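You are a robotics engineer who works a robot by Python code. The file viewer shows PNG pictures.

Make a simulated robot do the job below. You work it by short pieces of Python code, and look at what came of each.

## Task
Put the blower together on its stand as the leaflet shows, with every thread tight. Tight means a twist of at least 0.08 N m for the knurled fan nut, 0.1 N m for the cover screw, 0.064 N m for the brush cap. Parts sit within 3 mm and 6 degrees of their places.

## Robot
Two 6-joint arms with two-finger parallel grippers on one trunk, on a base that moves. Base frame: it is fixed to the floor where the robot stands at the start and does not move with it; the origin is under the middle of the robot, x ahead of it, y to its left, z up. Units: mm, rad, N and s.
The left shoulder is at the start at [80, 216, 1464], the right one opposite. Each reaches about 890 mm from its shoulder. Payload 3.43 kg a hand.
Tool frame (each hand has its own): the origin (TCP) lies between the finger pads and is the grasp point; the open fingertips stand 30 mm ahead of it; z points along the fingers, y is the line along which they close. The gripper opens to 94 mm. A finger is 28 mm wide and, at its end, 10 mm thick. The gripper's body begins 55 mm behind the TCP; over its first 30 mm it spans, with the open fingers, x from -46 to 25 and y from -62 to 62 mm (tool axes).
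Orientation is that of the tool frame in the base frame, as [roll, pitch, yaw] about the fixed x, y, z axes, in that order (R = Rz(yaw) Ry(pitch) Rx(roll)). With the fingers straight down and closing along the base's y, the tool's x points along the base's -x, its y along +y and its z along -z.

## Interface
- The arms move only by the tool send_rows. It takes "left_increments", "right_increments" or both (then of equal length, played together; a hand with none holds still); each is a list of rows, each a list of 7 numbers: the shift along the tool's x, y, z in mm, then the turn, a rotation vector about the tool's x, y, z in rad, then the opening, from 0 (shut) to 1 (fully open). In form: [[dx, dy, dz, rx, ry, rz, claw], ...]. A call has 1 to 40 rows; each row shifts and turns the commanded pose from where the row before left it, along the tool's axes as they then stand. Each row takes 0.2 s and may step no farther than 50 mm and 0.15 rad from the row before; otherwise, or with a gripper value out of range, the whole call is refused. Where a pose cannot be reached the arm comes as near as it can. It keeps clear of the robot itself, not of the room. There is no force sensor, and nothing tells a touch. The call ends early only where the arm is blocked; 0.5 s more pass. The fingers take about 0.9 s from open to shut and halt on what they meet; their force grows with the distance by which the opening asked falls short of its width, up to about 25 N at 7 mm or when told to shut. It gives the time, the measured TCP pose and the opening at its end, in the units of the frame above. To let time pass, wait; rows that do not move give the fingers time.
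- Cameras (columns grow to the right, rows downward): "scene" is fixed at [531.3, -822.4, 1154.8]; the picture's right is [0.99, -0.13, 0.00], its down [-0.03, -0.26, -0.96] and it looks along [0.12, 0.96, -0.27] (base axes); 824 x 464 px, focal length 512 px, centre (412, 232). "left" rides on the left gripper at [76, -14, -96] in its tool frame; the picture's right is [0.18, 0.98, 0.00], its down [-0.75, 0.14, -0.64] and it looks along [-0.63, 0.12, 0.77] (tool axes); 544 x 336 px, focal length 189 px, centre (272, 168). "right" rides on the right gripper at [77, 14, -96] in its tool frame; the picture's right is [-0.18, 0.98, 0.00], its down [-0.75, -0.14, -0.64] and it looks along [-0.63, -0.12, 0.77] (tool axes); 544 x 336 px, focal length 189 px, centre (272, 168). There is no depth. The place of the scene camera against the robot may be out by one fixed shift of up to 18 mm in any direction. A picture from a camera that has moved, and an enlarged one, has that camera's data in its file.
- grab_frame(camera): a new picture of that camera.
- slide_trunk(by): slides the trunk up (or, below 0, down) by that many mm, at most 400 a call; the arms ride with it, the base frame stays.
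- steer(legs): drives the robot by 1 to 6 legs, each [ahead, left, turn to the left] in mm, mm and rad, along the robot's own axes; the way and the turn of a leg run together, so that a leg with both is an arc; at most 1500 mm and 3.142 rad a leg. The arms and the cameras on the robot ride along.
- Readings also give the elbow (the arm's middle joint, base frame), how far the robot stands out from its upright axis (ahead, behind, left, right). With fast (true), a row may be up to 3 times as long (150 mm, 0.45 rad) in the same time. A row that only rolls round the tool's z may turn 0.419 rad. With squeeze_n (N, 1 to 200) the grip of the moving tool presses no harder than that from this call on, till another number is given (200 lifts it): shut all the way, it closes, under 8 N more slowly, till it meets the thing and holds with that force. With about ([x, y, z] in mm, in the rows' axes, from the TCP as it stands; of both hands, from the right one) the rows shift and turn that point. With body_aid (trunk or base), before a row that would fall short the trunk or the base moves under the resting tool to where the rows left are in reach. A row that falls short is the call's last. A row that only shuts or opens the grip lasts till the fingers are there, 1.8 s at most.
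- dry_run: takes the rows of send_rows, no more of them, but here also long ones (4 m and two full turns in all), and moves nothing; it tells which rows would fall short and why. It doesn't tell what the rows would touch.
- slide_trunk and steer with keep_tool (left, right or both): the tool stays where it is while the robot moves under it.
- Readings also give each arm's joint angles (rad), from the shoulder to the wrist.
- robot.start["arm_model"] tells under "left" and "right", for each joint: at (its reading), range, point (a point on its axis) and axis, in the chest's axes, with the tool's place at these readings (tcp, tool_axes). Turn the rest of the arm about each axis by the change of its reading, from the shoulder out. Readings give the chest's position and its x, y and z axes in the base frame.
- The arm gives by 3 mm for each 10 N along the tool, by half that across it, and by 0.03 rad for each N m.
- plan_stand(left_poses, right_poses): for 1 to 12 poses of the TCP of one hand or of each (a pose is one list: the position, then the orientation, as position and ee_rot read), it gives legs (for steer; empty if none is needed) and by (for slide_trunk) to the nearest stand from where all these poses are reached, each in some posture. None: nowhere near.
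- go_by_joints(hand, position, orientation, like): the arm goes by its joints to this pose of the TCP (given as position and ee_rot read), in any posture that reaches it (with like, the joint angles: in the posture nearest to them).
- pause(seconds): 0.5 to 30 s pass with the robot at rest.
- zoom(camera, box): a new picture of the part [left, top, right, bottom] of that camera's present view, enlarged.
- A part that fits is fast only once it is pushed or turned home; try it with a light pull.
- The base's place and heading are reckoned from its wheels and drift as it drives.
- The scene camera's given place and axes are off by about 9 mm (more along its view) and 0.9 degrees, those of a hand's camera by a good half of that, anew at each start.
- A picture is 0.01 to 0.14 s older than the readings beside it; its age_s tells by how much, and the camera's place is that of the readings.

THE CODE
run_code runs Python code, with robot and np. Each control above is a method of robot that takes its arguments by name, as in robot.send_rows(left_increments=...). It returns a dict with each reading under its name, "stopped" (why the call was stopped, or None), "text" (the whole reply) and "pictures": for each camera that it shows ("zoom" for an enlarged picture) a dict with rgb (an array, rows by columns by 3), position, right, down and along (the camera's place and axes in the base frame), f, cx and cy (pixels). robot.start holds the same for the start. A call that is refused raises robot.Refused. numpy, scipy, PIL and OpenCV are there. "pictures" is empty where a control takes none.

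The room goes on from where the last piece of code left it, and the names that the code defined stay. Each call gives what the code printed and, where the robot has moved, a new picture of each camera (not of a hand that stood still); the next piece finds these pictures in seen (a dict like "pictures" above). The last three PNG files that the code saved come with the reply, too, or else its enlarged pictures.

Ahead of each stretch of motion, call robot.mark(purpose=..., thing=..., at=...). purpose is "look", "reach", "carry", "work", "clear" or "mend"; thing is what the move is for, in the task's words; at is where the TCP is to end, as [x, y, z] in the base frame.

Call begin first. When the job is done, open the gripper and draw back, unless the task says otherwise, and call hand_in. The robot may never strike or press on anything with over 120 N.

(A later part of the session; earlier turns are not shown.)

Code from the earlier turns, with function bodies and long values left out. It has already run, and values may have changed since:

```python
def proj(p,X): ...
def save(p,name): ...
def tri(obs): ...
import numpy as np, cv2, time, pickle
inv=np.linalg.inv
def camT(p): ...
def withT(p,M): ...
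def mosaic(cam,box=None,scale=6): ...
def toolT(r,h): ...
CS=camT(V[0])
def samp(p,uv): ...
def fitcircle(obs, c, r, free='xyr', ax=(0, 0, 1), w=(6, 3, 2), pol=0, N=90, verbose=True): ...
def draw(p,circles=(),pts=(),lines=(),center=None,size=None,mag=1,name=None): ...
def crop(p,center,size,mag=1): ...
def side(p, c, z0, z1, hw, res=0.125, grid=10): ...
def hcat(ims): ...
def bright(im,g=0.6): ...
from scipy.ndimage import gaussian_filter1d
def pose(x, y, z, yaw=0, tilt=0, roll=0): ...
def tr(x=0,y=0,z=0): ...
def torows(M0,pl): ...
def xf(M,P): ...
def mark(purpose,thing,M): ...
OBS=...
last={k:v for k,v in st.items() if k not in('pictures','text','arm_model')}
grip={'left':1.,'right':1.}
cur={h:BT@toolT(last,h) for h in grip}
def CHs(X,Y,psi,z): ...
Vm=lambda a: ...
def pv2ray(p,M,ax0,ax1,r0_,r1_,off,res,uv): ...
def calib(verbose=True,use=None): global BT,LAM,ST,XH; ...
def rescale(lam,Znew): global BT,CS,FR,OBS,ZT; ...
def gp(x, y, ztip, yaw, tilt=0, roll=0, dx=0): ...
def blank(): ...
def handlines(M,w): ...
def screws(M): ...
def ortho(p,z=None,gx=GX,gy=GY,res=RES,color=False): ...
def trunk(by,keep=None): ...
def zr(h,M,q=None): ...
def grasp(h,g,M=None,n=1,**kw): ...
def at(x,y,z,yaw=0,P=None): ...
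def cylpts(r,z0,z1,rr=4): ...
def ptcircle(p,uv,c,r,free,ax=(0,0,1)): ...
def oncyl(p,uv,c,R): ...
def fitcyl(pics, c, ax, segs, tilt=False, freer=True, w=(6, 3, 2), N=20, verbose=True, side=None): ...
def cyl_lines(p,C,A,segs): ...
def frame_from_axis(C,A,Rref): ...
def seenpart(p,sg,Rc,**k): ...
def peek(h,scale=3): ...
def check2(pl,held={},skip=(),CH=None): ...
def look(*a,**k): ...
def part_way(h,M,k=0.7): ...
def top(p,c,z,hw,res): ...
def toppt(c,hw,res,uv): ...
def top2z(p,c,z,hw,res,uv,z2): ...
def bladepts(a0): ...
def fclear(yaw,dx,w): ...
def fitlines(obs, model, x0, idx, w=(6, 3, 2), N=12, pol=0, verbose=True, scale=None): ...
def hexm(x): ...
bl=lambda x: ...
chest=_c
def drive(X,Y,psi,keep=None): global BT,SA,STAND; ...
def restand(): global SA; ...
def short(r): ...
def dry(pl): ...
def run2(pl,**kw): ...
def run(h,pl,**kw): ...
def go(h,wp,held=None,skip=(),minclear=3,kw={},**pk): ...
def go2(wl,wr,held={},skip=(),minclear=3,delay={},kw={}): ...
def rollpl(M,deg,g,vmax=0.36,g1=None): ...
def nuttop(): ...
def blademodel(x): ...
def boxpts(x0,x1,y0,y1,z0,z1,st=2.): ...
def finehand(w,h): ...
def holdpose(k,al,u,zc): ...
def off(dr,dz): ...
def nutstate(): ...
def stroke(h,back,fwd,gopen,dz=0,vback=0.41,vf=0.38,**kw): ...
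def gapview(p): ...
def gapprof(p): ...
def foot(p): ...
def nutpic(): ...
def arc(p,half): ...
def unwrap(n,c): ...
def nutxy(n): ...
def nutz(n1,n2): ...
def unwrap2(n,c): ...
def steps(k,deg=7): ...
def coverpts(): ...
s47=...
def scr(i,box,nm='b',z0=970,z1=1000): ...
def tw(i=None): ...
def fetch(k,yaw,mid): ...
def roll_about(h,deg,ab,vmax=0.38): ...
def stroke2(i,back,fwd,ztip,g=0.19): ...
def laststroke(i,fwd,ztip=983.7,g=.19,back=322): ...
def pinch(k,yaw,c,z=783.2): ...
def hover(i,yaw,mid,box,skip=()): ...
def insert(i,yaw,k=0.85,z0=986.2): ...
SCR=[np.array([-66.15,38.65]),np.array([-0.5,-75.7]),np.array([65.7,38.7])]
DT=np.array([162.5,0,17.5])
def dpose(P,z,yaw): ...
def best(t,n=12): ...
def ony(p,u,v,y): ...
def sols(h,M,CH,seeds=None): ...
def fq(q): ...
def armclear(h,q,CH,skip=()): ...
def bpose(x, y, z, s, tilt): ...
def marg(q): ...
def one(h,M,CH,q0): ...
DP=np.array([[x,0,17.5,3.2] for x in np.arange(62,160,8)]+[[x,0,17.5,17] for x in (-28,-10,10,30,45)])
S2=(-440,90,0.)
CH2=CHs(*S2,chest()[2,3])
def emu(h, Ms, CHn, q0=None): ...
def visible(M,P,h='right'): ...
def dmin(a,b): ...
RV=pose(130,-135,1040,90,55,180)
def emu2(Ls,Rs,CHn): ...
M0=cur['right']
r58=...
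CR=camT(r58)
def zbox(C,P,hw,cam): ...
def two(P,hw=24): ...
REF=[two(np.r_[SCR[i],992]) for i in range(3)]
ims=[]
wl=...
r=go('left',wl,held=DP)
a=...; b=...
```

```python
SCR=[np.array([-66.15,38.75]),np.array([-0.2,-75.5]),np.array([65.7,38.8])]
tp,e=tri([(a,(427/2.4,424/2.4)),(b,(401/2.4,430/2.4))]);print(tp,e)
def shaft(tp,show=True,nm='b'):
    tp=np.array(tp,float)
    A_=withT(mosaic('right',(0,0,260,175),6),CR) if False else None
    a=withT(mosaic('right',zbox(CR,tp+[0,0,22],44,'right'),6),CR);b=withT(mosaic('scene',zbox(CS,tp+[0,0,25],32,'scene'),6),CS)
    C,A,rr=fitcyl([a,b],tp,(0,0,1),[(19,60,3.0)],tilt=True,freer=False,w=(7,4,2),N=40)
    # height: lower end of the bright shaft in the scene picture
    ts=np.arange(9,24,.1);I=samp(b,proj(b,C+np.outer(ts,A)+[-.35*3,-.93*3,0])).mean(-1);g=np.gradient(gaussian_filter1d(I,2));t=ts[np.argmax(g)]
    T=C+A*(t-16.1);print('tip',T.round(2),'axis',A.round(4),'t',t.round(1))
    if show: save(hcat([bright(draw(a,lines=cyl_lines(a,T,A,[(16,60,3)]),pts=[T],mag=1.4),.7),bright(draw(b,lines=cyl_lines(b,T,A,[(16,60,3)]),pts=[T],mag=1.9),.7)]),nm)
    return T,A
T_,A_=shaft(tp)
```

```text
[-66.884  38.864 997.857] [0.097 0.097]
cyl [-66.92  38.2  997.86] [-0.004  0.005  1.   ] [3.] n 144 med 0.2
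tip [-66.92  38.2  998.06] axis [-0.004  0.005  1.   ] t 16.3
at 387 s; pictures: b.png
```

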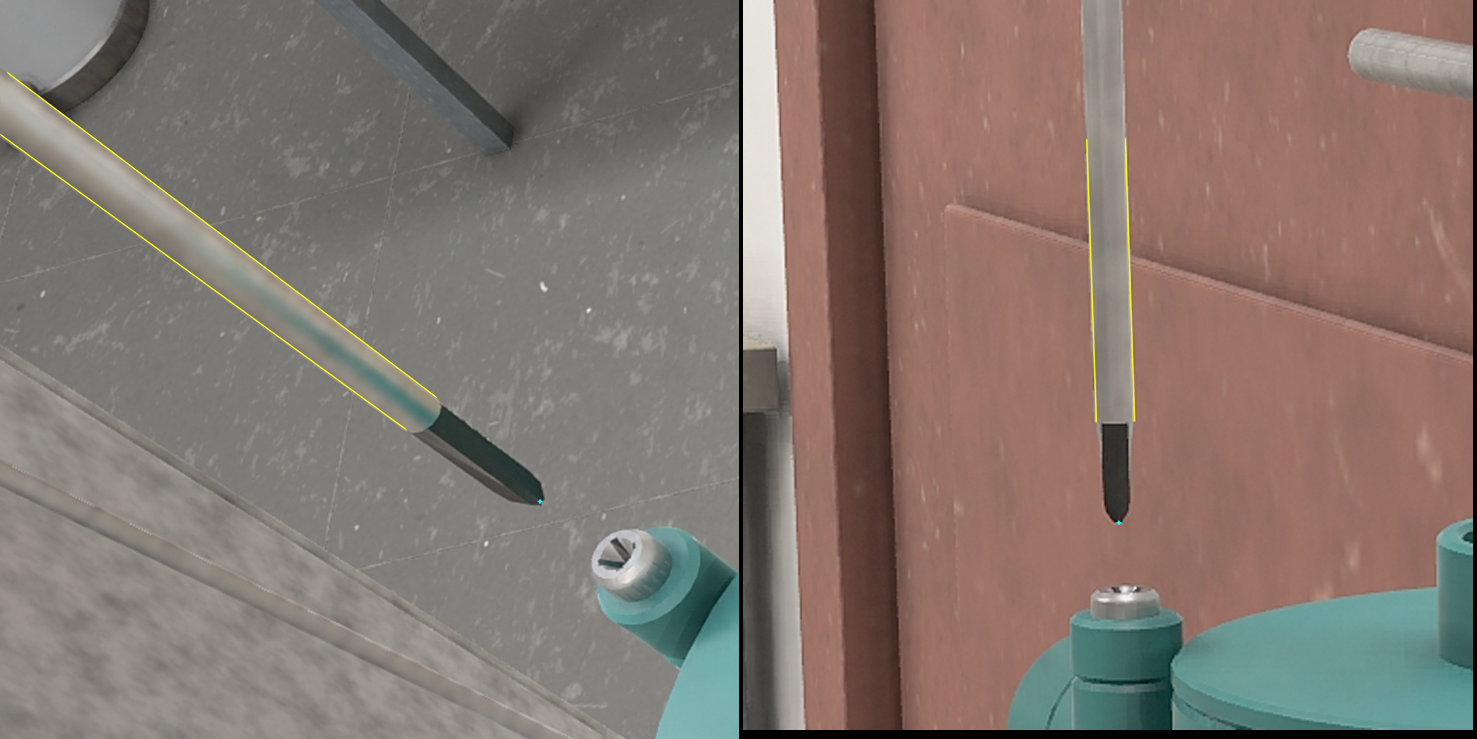

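```python
def settip(T):
    M=cur['left'];cur['left']=tr(*(np.array(T)-xf(M,DT)))@M
def headview(i,nm='b',prev=None):
    a,b=two(np.r_[SCR[i],992])
    ims=[bright(crop(a,np.r_[SCR[i],990],130,4.5)['rgb'],.6),bright(crop(b,np.r_[SCR[i],990],100,5.85)['rgb'],.7),cv2.resize(bright(top(a,SCR[i],987.2,6,0.04),.6),(585,585))]
    im=hcat(ims);save(im if prev is None else np.vstack([prev,im]),nm);return im
settip([-66.9,38.4,998.0])
mark('work','cover screw',dpose(SCR[0],984,-74.5))
r=go('left',[(dpose(SCR[0],991,-74.5),0,.25),(dpose(SCR[0],983.5,-74.5),0,.12)],skip=list(OBS))
T_,A_=shaft([*SCR[0],984],show=False);im0=headview(0)
```

```text
left rows 5 unreach [] q_end [-0.21 -0.33  0.    1.98  1.54 -1.09 -1.48] maxdq 0.02 
  near {}
t 388.4 left read p=[ -71.29   56.37 1147.4 ] zaxis=[ 0.272 -0.962  0.014] yaw=-74.20 w 32.5
cyl [-65.99  38.22 984.  ] [-0.003  0.004  1.   ] [3.] n 148 med 0.13
tip [-65.99  38.23 985.  ] axis [-0.003  0.004  1.   ] t 17.1
at 388 s; pictures: scene, left, b.png
```

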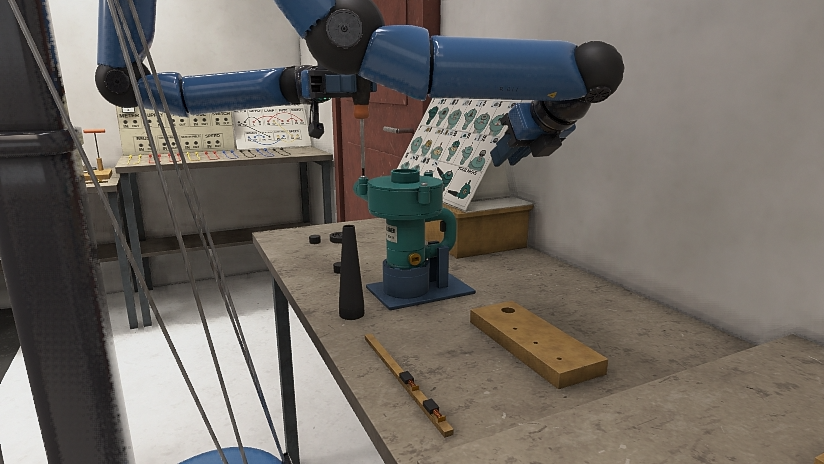

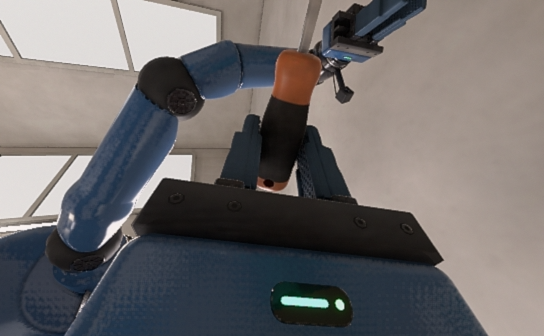

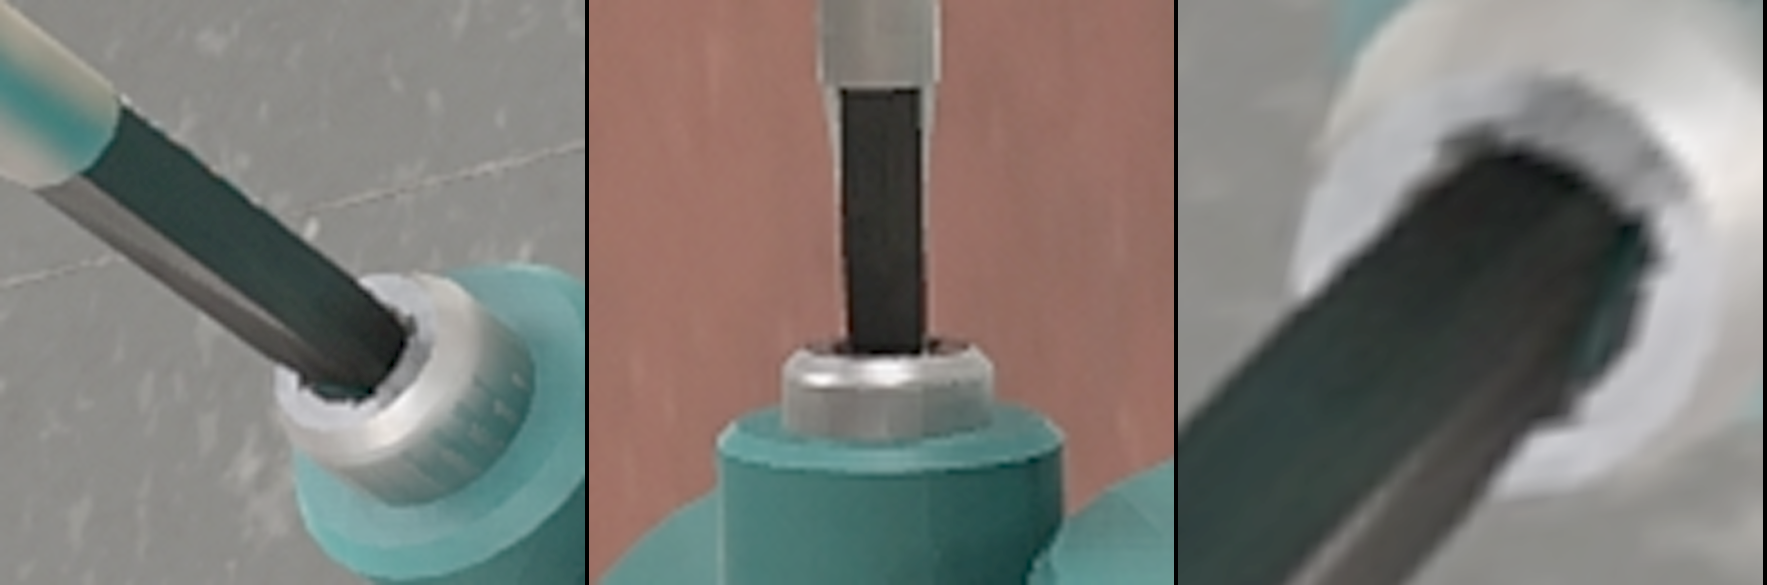

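```python
def hole(): return bright(cv2.resize(mosaic('left',(250,160,300,200),6)['rgb'],None,fx=1.5,fy=1.5,interpolation=cv2.INTER_CUBIC),.7)
h0=hole()
def swing(i,y0,y1,z,step=4.):
    n=int(np.ceil(abs(y1-y0)/step));pl=[(dpose(SCR[i],z,y0),0)]+[(dpose(SCR[i],z,y),0) for y in np.linspace(y0,y1,n+1)[1:]]
    if dry({'left':pl}): return run('left',pl)
r=swing(0,-74.5,-88.5,982.0)
T_,A_=shaft([*SCR[0],984],show=False);im1=headview(0,prev=im0);h1=hole();save(hcat([h0,h1]),'c')
```

```text
t 389.9 left read p=[ -64.68   58.66 1146.7 ] zaxis=[ 0.03  -0.999  0.02 ] yaw=-88.30 w 32.5
cyl [-66.22  38.22 984.  ] [0.003 0.011 1.   ] [3.] n 150 med 0.25
tip [-66.22  38.22 984.2 ] axis [0.003 0.011 1.   ] t 16.3
at 390 s; pictures: scene, left, b.png, c.png
```

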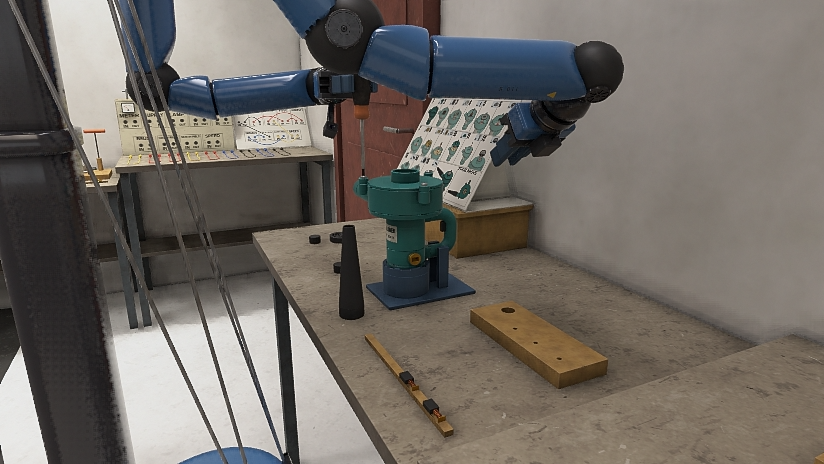

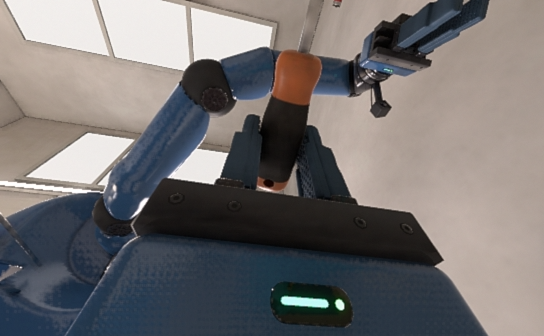

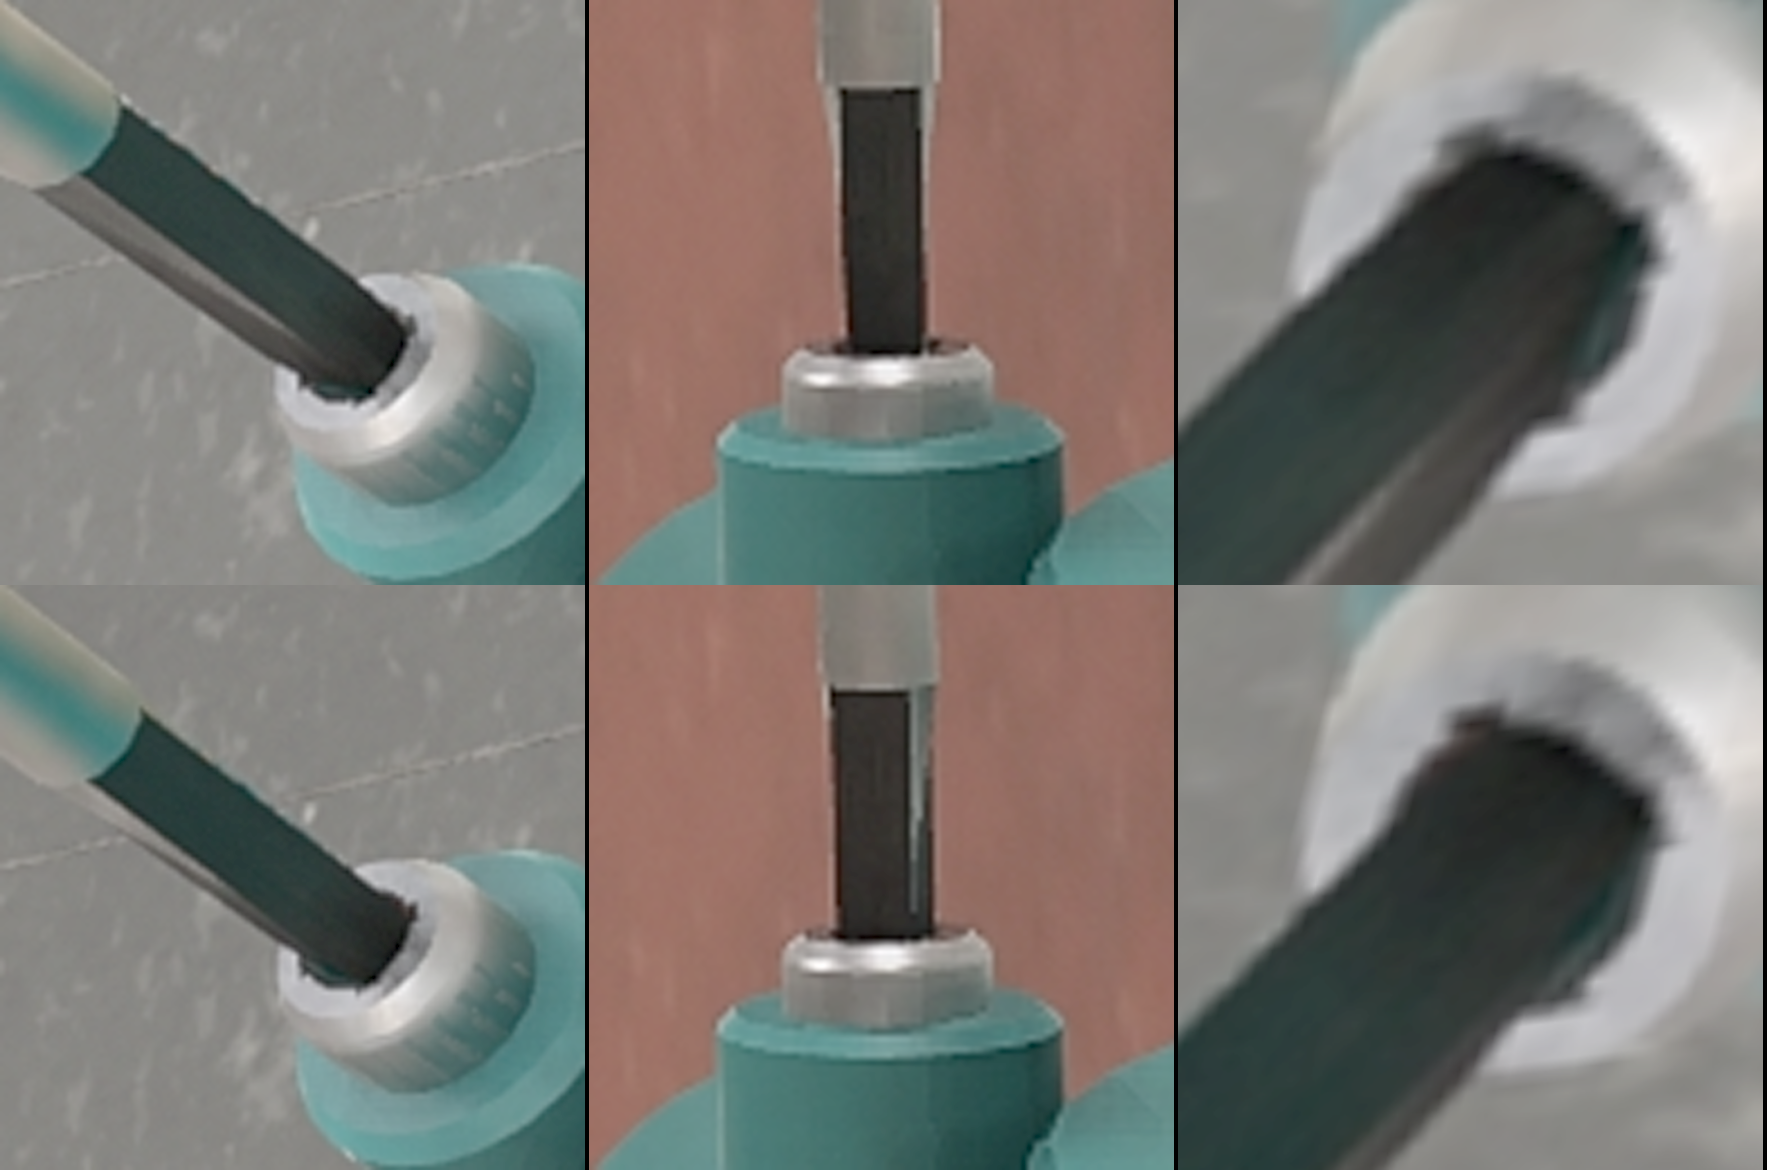

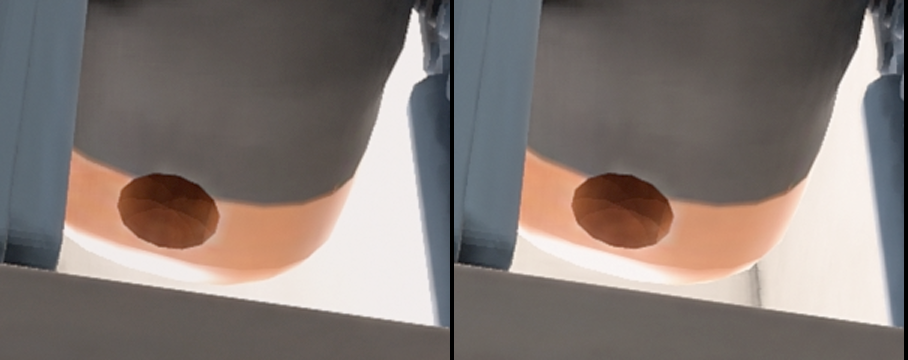

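```python
r=swing(0,-88.5,-99.5,982.0,3.)
T_,A_=shaft([*SCR[0],984],show=False);im2=headview(0,prev=im1);h2=hole();save(hcat([h0,h1,h2]),'c')
```

```text
t 391.5 left read p=[ -63.06   57.82 1146.4 ] zaxis=[-0.155 -0.988  0.015] yaw=-98.90 w 32.5
cyl [-65.53  39.07 984.  ] [-0.001  0.004  1.   ] [3.] n 134 med 0.13
tip [-65.53  39.07 984.1 ] axis [-0.001  0.004  1.   ] t 16.2
at 391 s; pictures: scene, left, b.png, c.png
```

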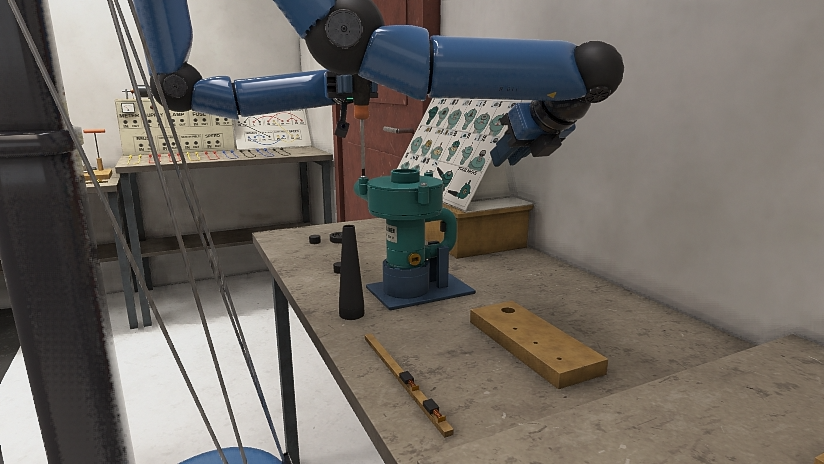

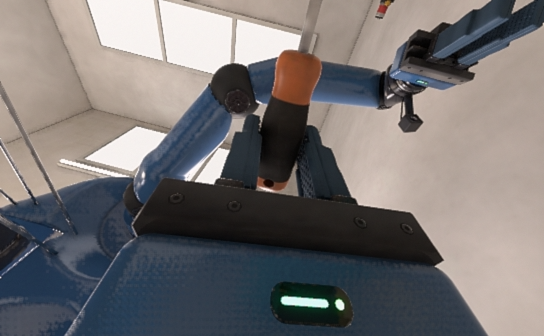

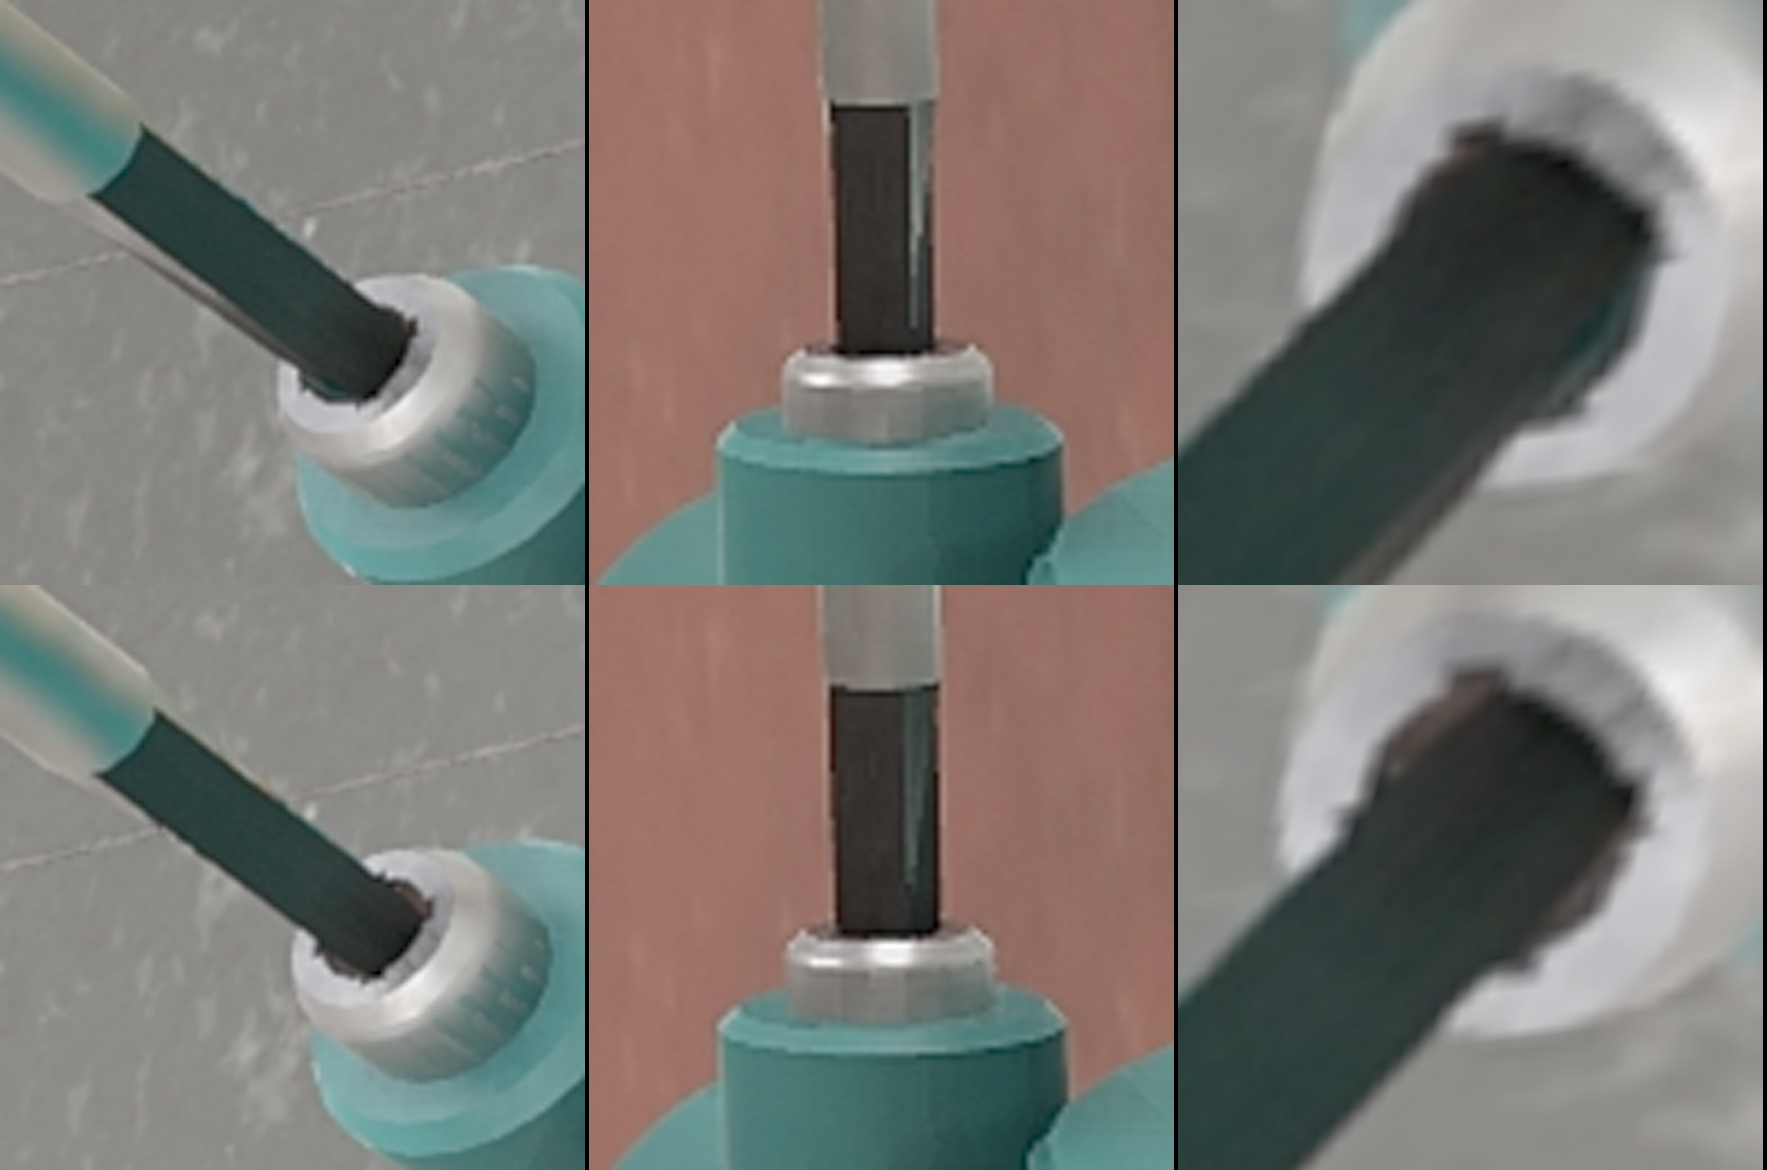

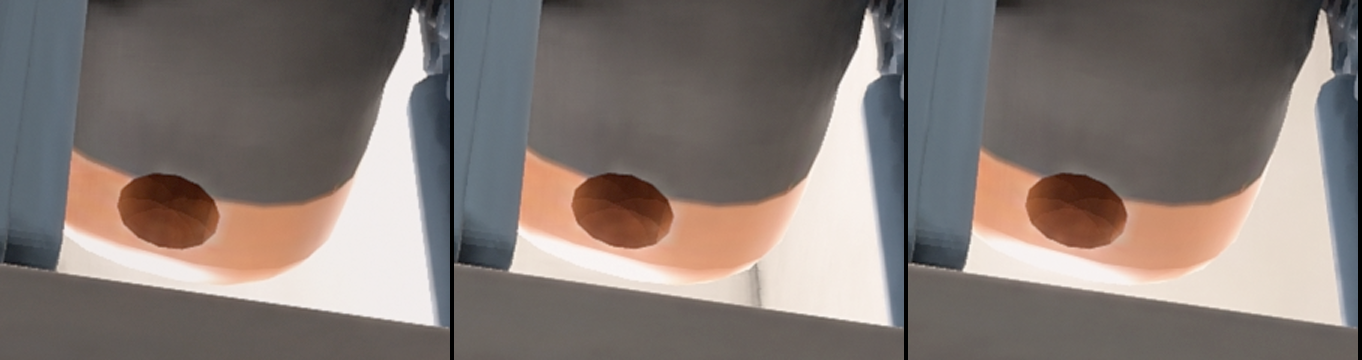

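```python
lA=mosaic('left',(0,0,544,260),2);qa=last['left_joint angles'];ra=toolT(last,'left')
r=swing(0,-99.5,-106.5,982.0,2.5)
lB=mosaic('left',(0,0,544,260),2)
T_,A_=shaft([*SCR[0],984],show=False);im3=headview(0,prev=im2);h3=hole();save(hcat([h0,h2,h3]),'c')
```

```text
t 392.6 left read p=[ -60.28   58.62 1148.4 ] zaxis=[-0.271 -0.963  0.019] yaw=-105.71 w 32.5
cyl [-65.63  39.05 984.  ] [0.002 0.007 1.   ] [3.] n 135 med 0.1
tip [-65.63  39.05 984.1 ] axis [0.002 0.007 1.   ] t 16.2
at 393 s; pictures: scene, left, b.png, c.png
```

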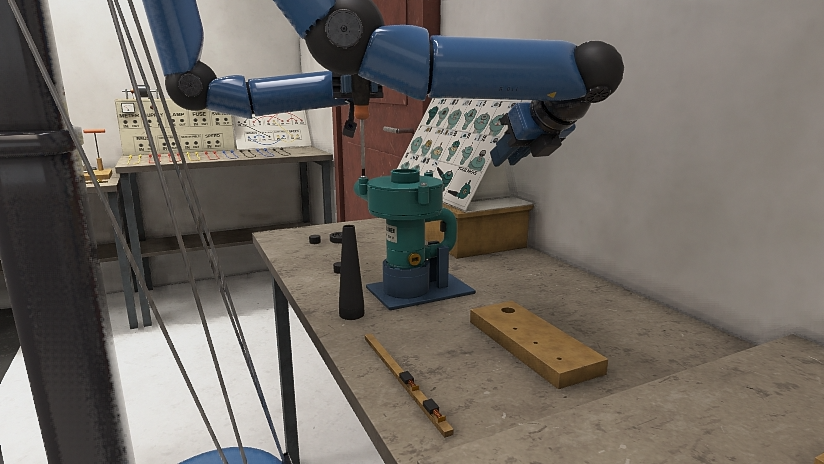

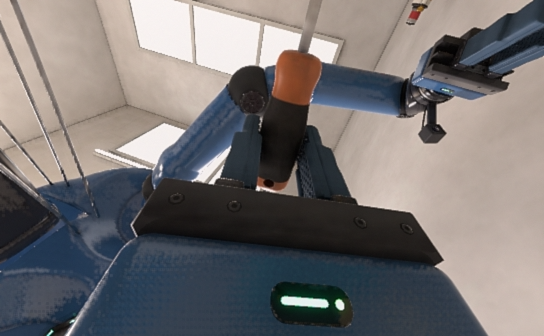

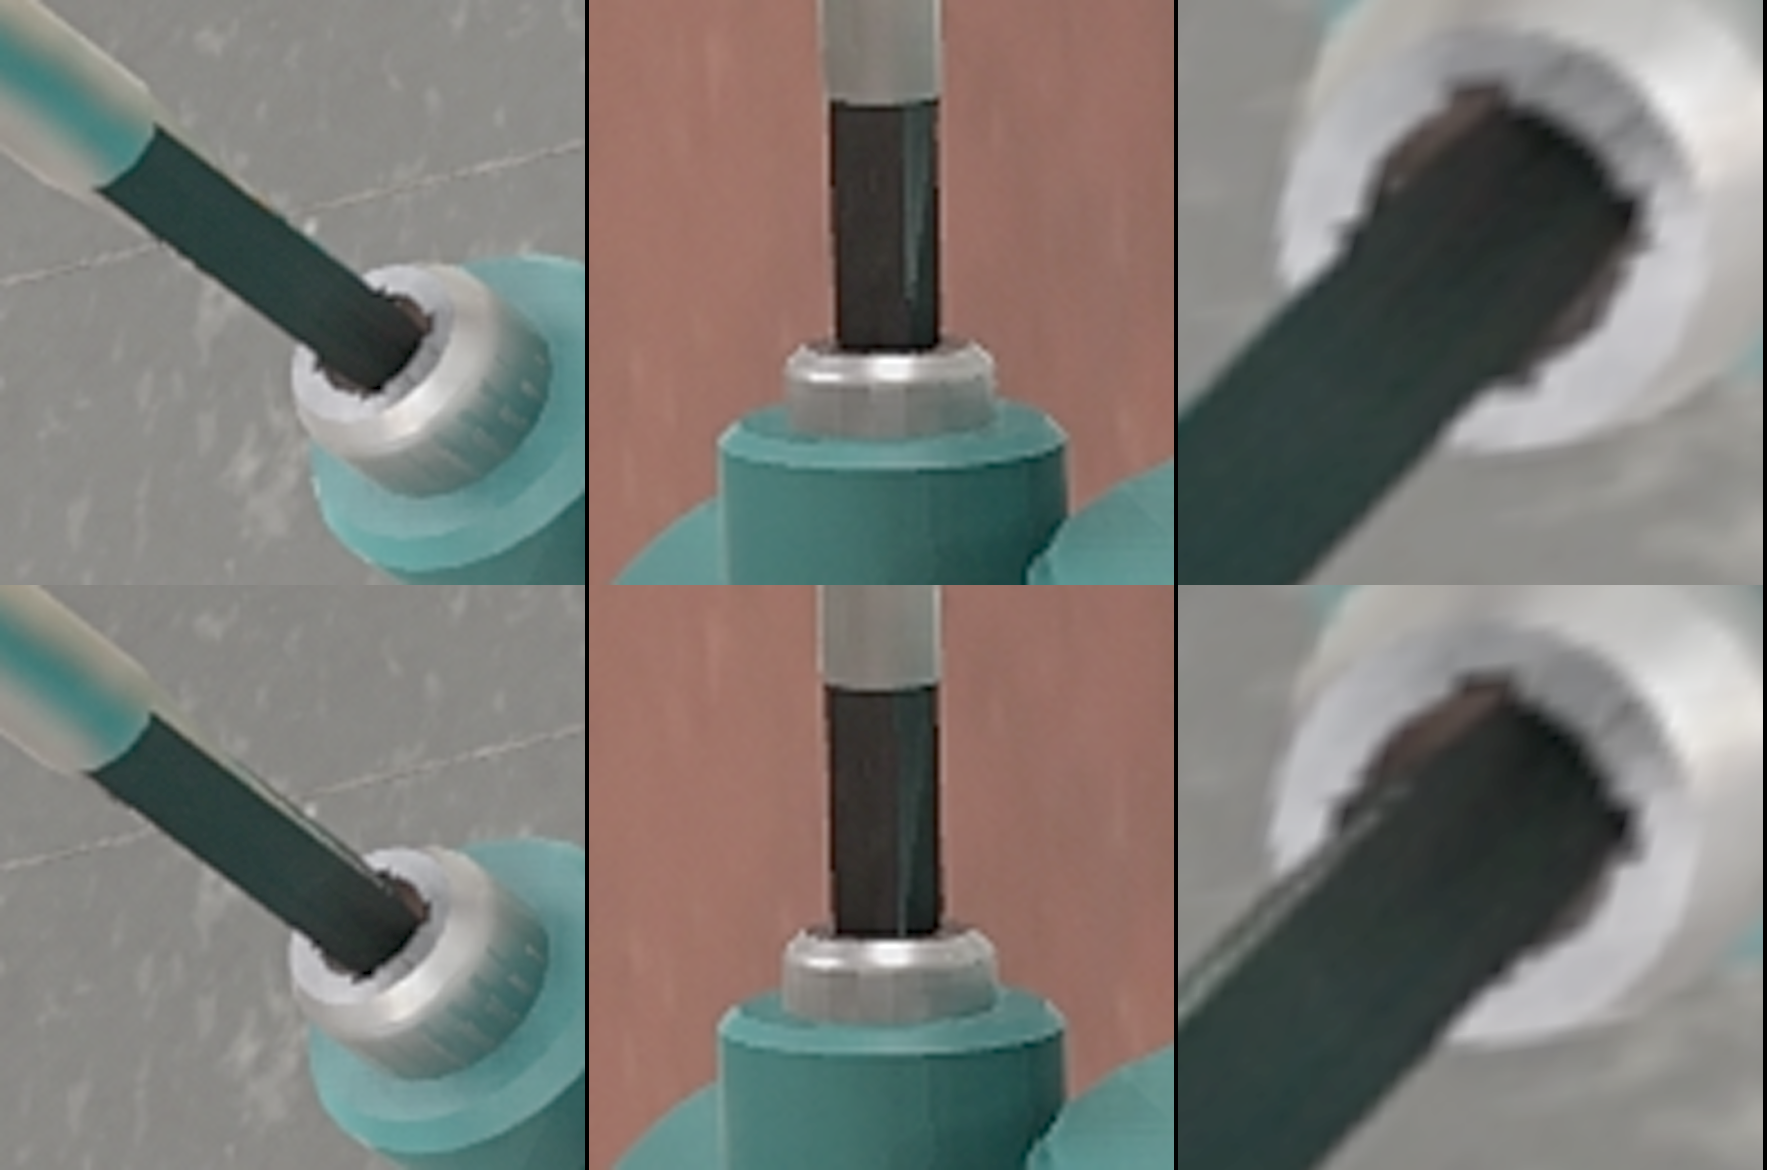

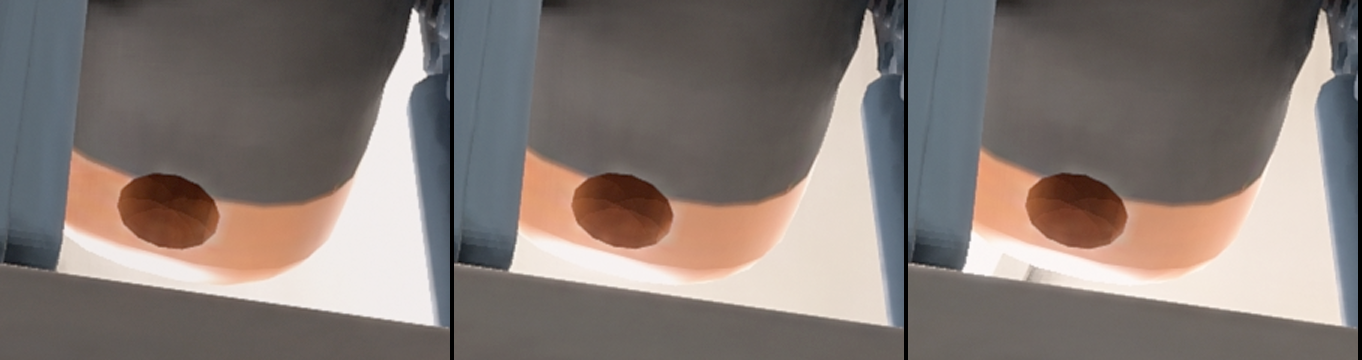

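```python
qn=np.array(last['left_joint angles']);print(qn,one('left',cur['left'],chest(),qn)[0].round(3))
for dz in (0,-40,-80,-120):
    CH=tr(0,0,dz)@chest();q=[-.6,-.1,0,1.8,1.3,-.4,-1.3];s=''
    for y in (-62,-57,-52,-47,-42,-37,-32):
        q,m=one('left',dpose(SCR[1],984,y),CH,q);s+='%d:%s '%(y,fq(q))
    print(dz,s)
    q=[-.4,.5,0,1,1.5,-1.7,-1.6];s=''
    for y in (-125,-135,-138,-141,-144,-147):
        q,m=one('left',dpose(SCR[1],984,y),CH,q);s+='%d:%s%.2f '%(y,fq(q),m)
    print('   ',s)
```

```text
[-0.141  0.01   0.     1.667  1.604 -1.705 -1.459] [-0.144  0.012  0.     1.663  1.599 -1.715 -1.463]
0 -62:[-0.62 -0.12 1.81 1.37 -0.47 -1.33] -57:[-0.68 -0.14 1.83 1.26 -0.33 -1.24] -52:[-0.75 -0.15 1.84 1.01 -0.19 -1.00] -47:[-0.81 -0.16 1.85 0.11 -0.10 -0.11] -42:[-0.88 -0.16 1.84 -0.94 -0.17 0.94] -37:[-0.94 -0.14 1.83 -1.24 -0.31 1.22] -32:[-1.00 -0.12 1.81 -1.35 -0.45 1.33] 
    -125:[-0.39 0.53 0.94 1.56 -1.80 -1.67]0.21 -135:[-0.41 0.71 0.61 1.49 -1.94 -1.83]0.06 -138:[-0.42 0.81 0.43 1.44 -1.98 -1.93]0.03 -141:[-0.42 0.91 0.22 1.37 -1.99 -2.05]-1.00 -144:[-0.43 0.92 0.22 1.35 -2.01 -2.05]-1.00 -147:[-0.44 0.96 0.15 1.31 -2.01 -2.10]-1.00 
-40 -62:[-0.62 -0.11 1.93 1.14 -0.51 -1.08] -57:[-0.68 -0.13 1.95 0.96 -0.39 -0.92] -52:[-0.75 -0.15 1.96 0.63 -0.28 -0.61] -47:[-0.81 -0.15 1.96 0.05 -0.23 -0.05] -42:[-0.88 -0.15 1.96 -0.56 -0.27 0.54] -37:[-0.94 -0.14 1.95 -0.92 -0.37 0.89] -32:[-1.00 -0.12 1.93 -1.12 -0.49 1.06] 
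    -125:[-0.39 0.51 1.10 1.59 -1.80 -1.53]0.21 -135:[-0.41 0.65 0.85 1.56 -1.95 -1.64]0.06 -138:[-0.42 0.71 0.75 1.54 -1.99 -1.69]0.01 -141:[-0.42 0.74 0.70 1.52 -2.01 -1.71]-1.00 -144:[-0.43 0.76 0.66 1.50 -2.01 -1.74]-1.00 -147:[-0.44 0.80 0.57 1.47 -2.01 -1.79]-1.00 
-80 -62:[-0.62 -0.09 2.03 0.96 -0.57 -0.87] -57:[-0.68 -0.11 2.05 0.75 -0.47 -0.69] -52:[-0.75 -0.13 2.07 0.44 -0.39 -0.41] -47:[-0.81 -0.13 2.07 0.03 -0.36 -0.03] -42:[-0.88 -0.13 2.07 -0.39 -0.38 0.36] -37:[-0.94 -0.12 2.06 -0.71 -0.46 0.65] -32:[-1.00 -0.10 2.04 -0.93 -0.56 0.84] 
    -125:[-0.39 0.50 1.23 1.62 -1.79 -1.40]0.21 -135:[-0.41 0.63 1.01 1.61 -1.95 -1.49]0.06 -138:[-0.42 0.68 0.93 1.60 -2.00 -1.52]0.01 -141:[-0.42 0.70 0.90 1.60 -2.01 -1.54]-1.00 -144:[-0.43 0.71 0.88 1.59 -2.01 -1.55]-1.00 -147:[-0.44 0.72 0.86 1.59 -2.01 -1.55]-1.00 
-120 -62:[-0.62 -0.06 2.13 0.81 -0.66 -0.69] -57:[-0.68 -0.08 2.15 0.61 -0.57 -0.52] -52:[-0.75 -0.09 2.16 0.34 -0.51 -0.29] -47:[-0.81 -0.09 2.17 0.02 -0.49 -0.02] -42:[-0.88 -0.09 2.16 -0.29 -0.51 0.26] -37:[-0.94 -0.08 2.15 -0.57 -0.56 0.49] -32:[-1.00 -0.06 2.13 -0.79 -0.64 0.67] 
    -125:[-0.39 0.52 1.34 1.65 -1.79 -1.28]0.22 -135:[-0.41 0.64 1.13 1.66 -1.94 -1.35]0.07 -138:[-0.42 0.68 1.06 1.66 -1.99 -1.38]0.02 -141:[-0.42 0.70 1.02 1.66 -2.01 -1.40]-1.00 -144:[-0.43 0.70 1.01 1.66 -2.01 -1.40]-1.00 -147:[-0.44 0.71 0.99 1.66 -2.01 -1.41]-1.00
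at 393 s; pictures: none, as the robot has not moved
```

```python
mark('reach','cover screw',dpose(SCR[2],996,-91.3))
wl=[(dpose(SCR[0],984,-104),0,.3),(dpose(SCR[0],996,-103),0,.4),(dpose((-40,44),1005,-100),0),(dpose((45,44),1005,-93),0),(dpose(SCR[2],1002,-91.3),0),(dpose(SCR[2],995,-91.3),0,.4)]
r=go('left',wl,held=DP,skip=['lug1','cover','rim'])
if r:
    T_,A_=shaft([*SCR[2],995]);im=headview(0,'c')
```

```text
left rows 8 unreach [] q_end [-0.1   0.21  0.    1.45  1.58 -1.5  -1.48] maxdq 0.1 
  near {('held', 'outlet'): (21.6, 0), ('held', 'inlet'): (18.9, 4), ('held', 'lug3'): (9.0, 7)}
t 394.6 left read p=[  66.81   59.39 1157.47] zaxis=[-0.021 -1.     0.019] yaw=-91.22 w 32.5
cyl [ 65.62  40.19 995.  ] [-0.001 -0.     1.   ] [3.] n 123 med 0.18
tip [ 65.62  40.19 994.1 ] axis [-0.001 -0.     1.   ] t 15.2
at 395 s; pictures: scene, left, b.png, c.png
```

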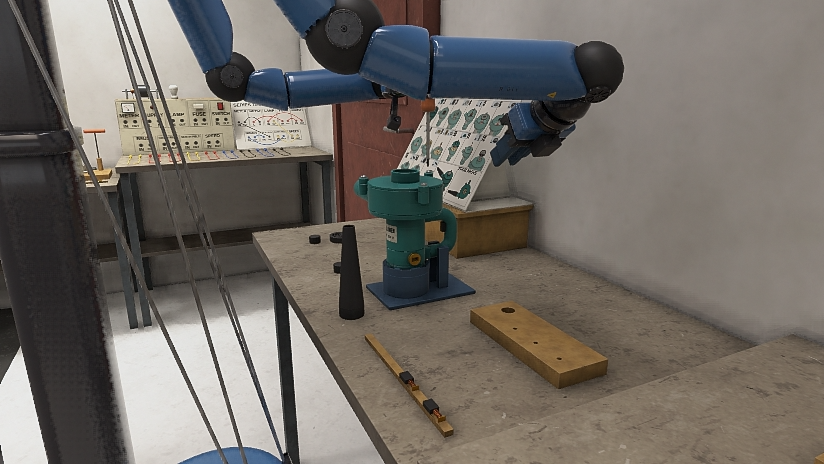

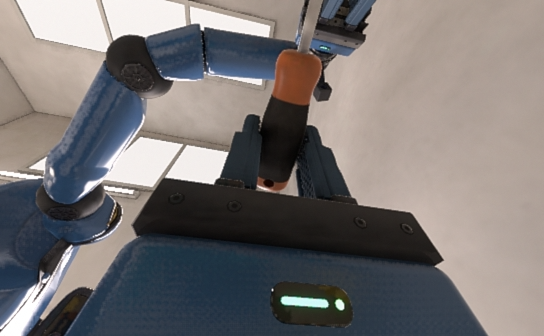

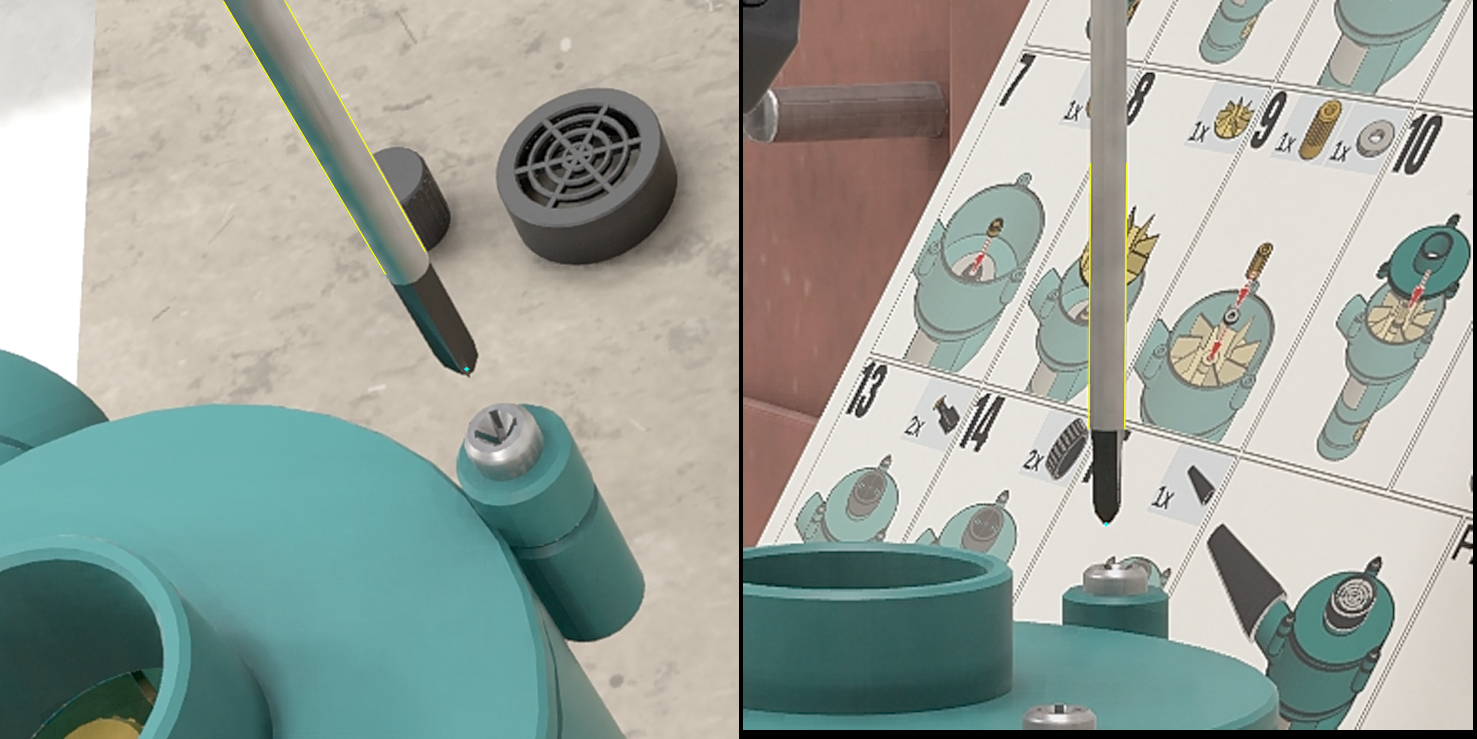

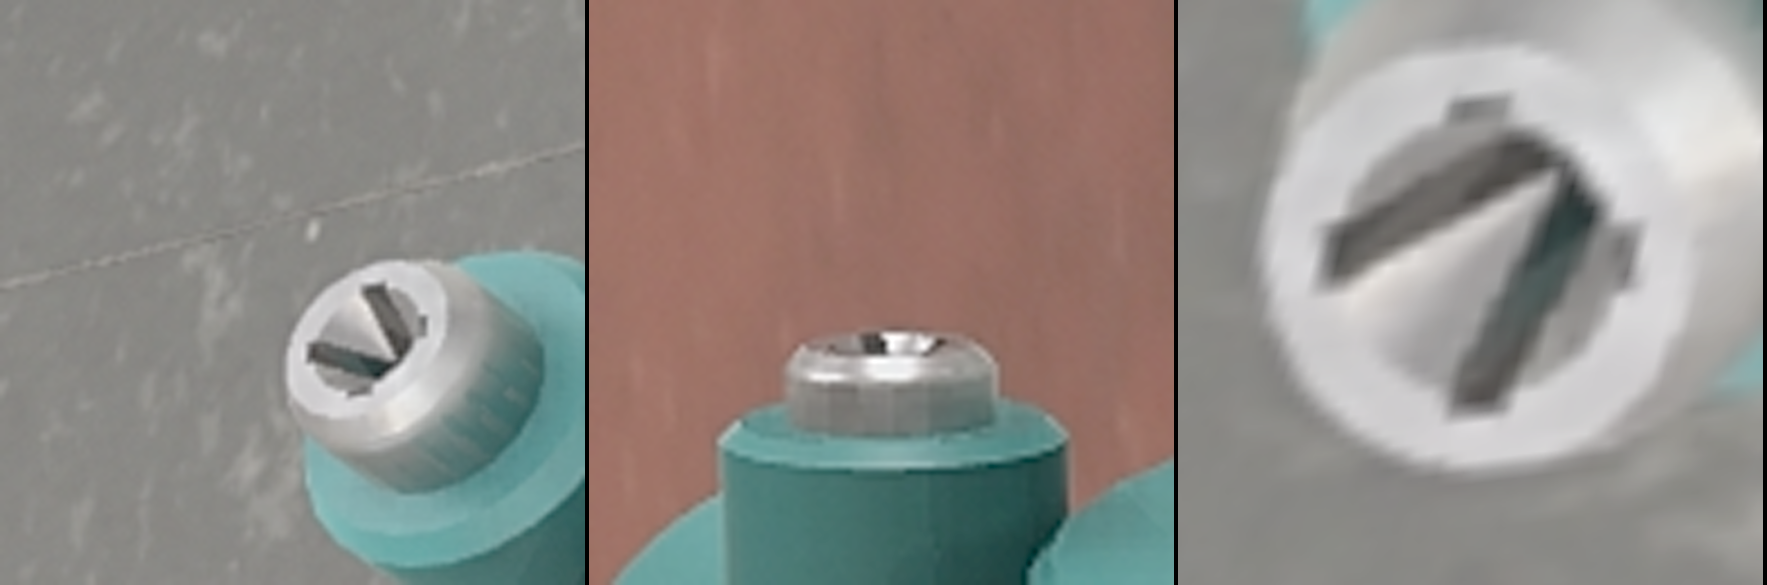

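```python
def tipfix(i,T0):
    a,b=two(np.r_[SCR[i],995],28)
    x=fitcircle([(a,(0,360))],(*SCR[i],987.2),4.3,'xy',w=(4,3,2))
    return a,b,x
a,b,x=tipfix(2,T_)
a2=crop(a,np.r_[SCR[2],992],130,6);b2=crop(b,np.r_[SCR[2],992],100,7.8)
save(hcat([bright(draw(a2,[(x[:3],4.3)],pts=[T_]),.7),bright(draw(b2,[(x[:3],4.3)],pts=[T_]),.7)]),'b')
```

```text
circle [ 66.19  39.19 987.2    4.3 ] n 30 med 0.23
at 395 s; pictures: b.png
```

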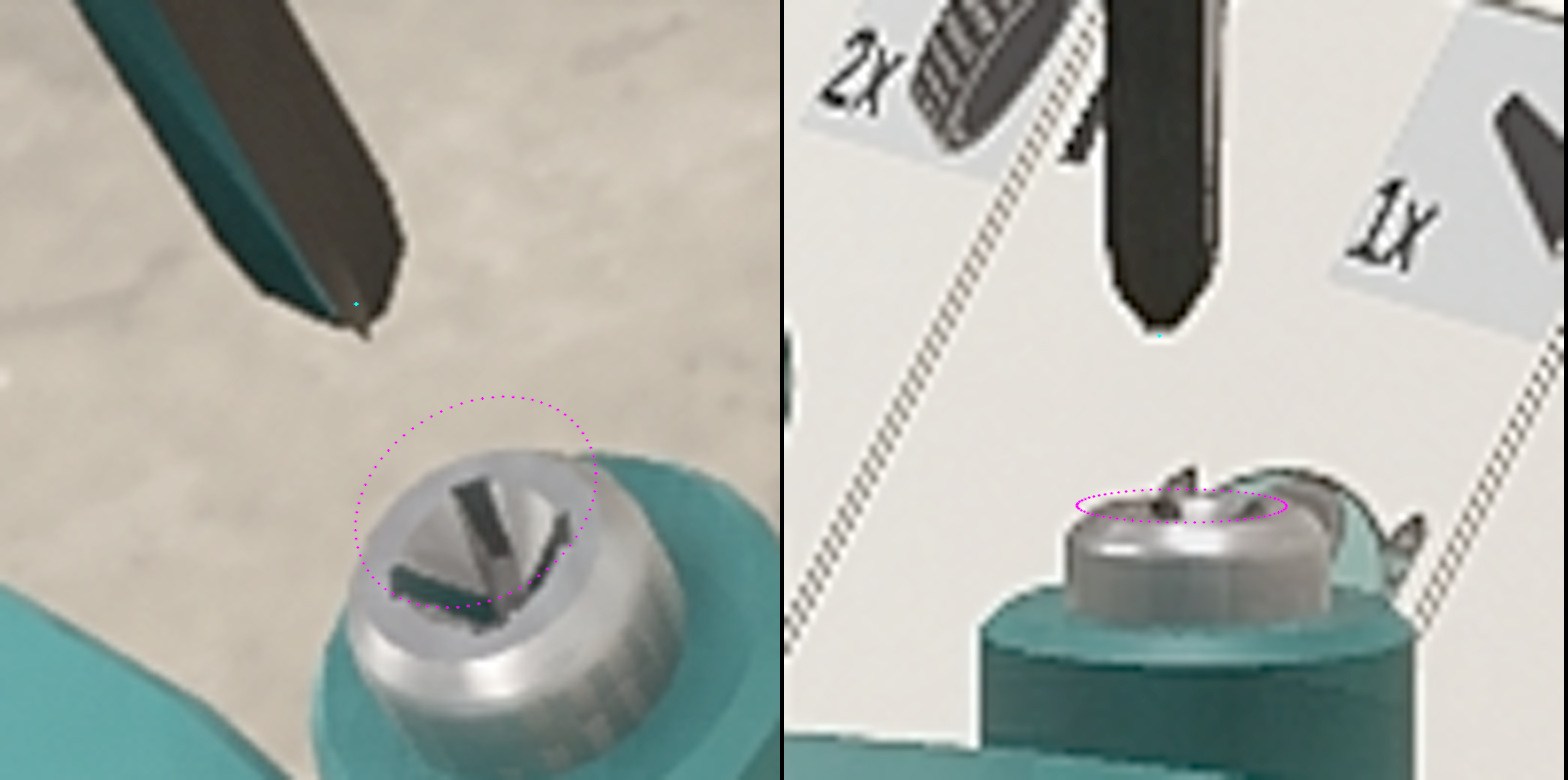

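```python
Hc,e1=tri([(a2,(472,556)),(b2,(413,516))]);Tp,e2=tri([(a2,(360,322)),(b2,(376,331))]);print(Hc,e1,Tp,e2)
SCR[2]=Hc[:2].copy();settip(Tp)
mark('work','cover screw',dpose(SCR[2],984,-91.3))
r=go('left',[(dpose(SCR[2],991,-91.3),0,.15),(dpose(SCR[2],982.3,-91.3),0,.12)],skip=list(OBS))
T_,A_=shaft([*SCR[2],984],show=False);im0=headview(2)
```

```text
[ 65.894  37.182 987.055] [0.043 0.043] [ 65.546  39.645 994.18 ] [0.251 0.251]
left rows 5 unreach [] q_end [-0.1   0.22  0.    1.41  1.58 -1.49 -1.52] maxdq 0.02 
  near {}
t 396.0 left read p=[  66.25   55.98 1145.98] zaxis=[-0.02  -1.     0.014] yaw=-91.16 w 32.5
cyl [ 65.98  37.51 984.  ] [ 0.002 -0.001  1.   ] [3.] n 150 med 0.17
tip [ 65.98  37.51 984.1 ] axis [ 0.002 -0.001  1.   ] t 16.2
at 396 s; pictures: scene, left, b.png
```

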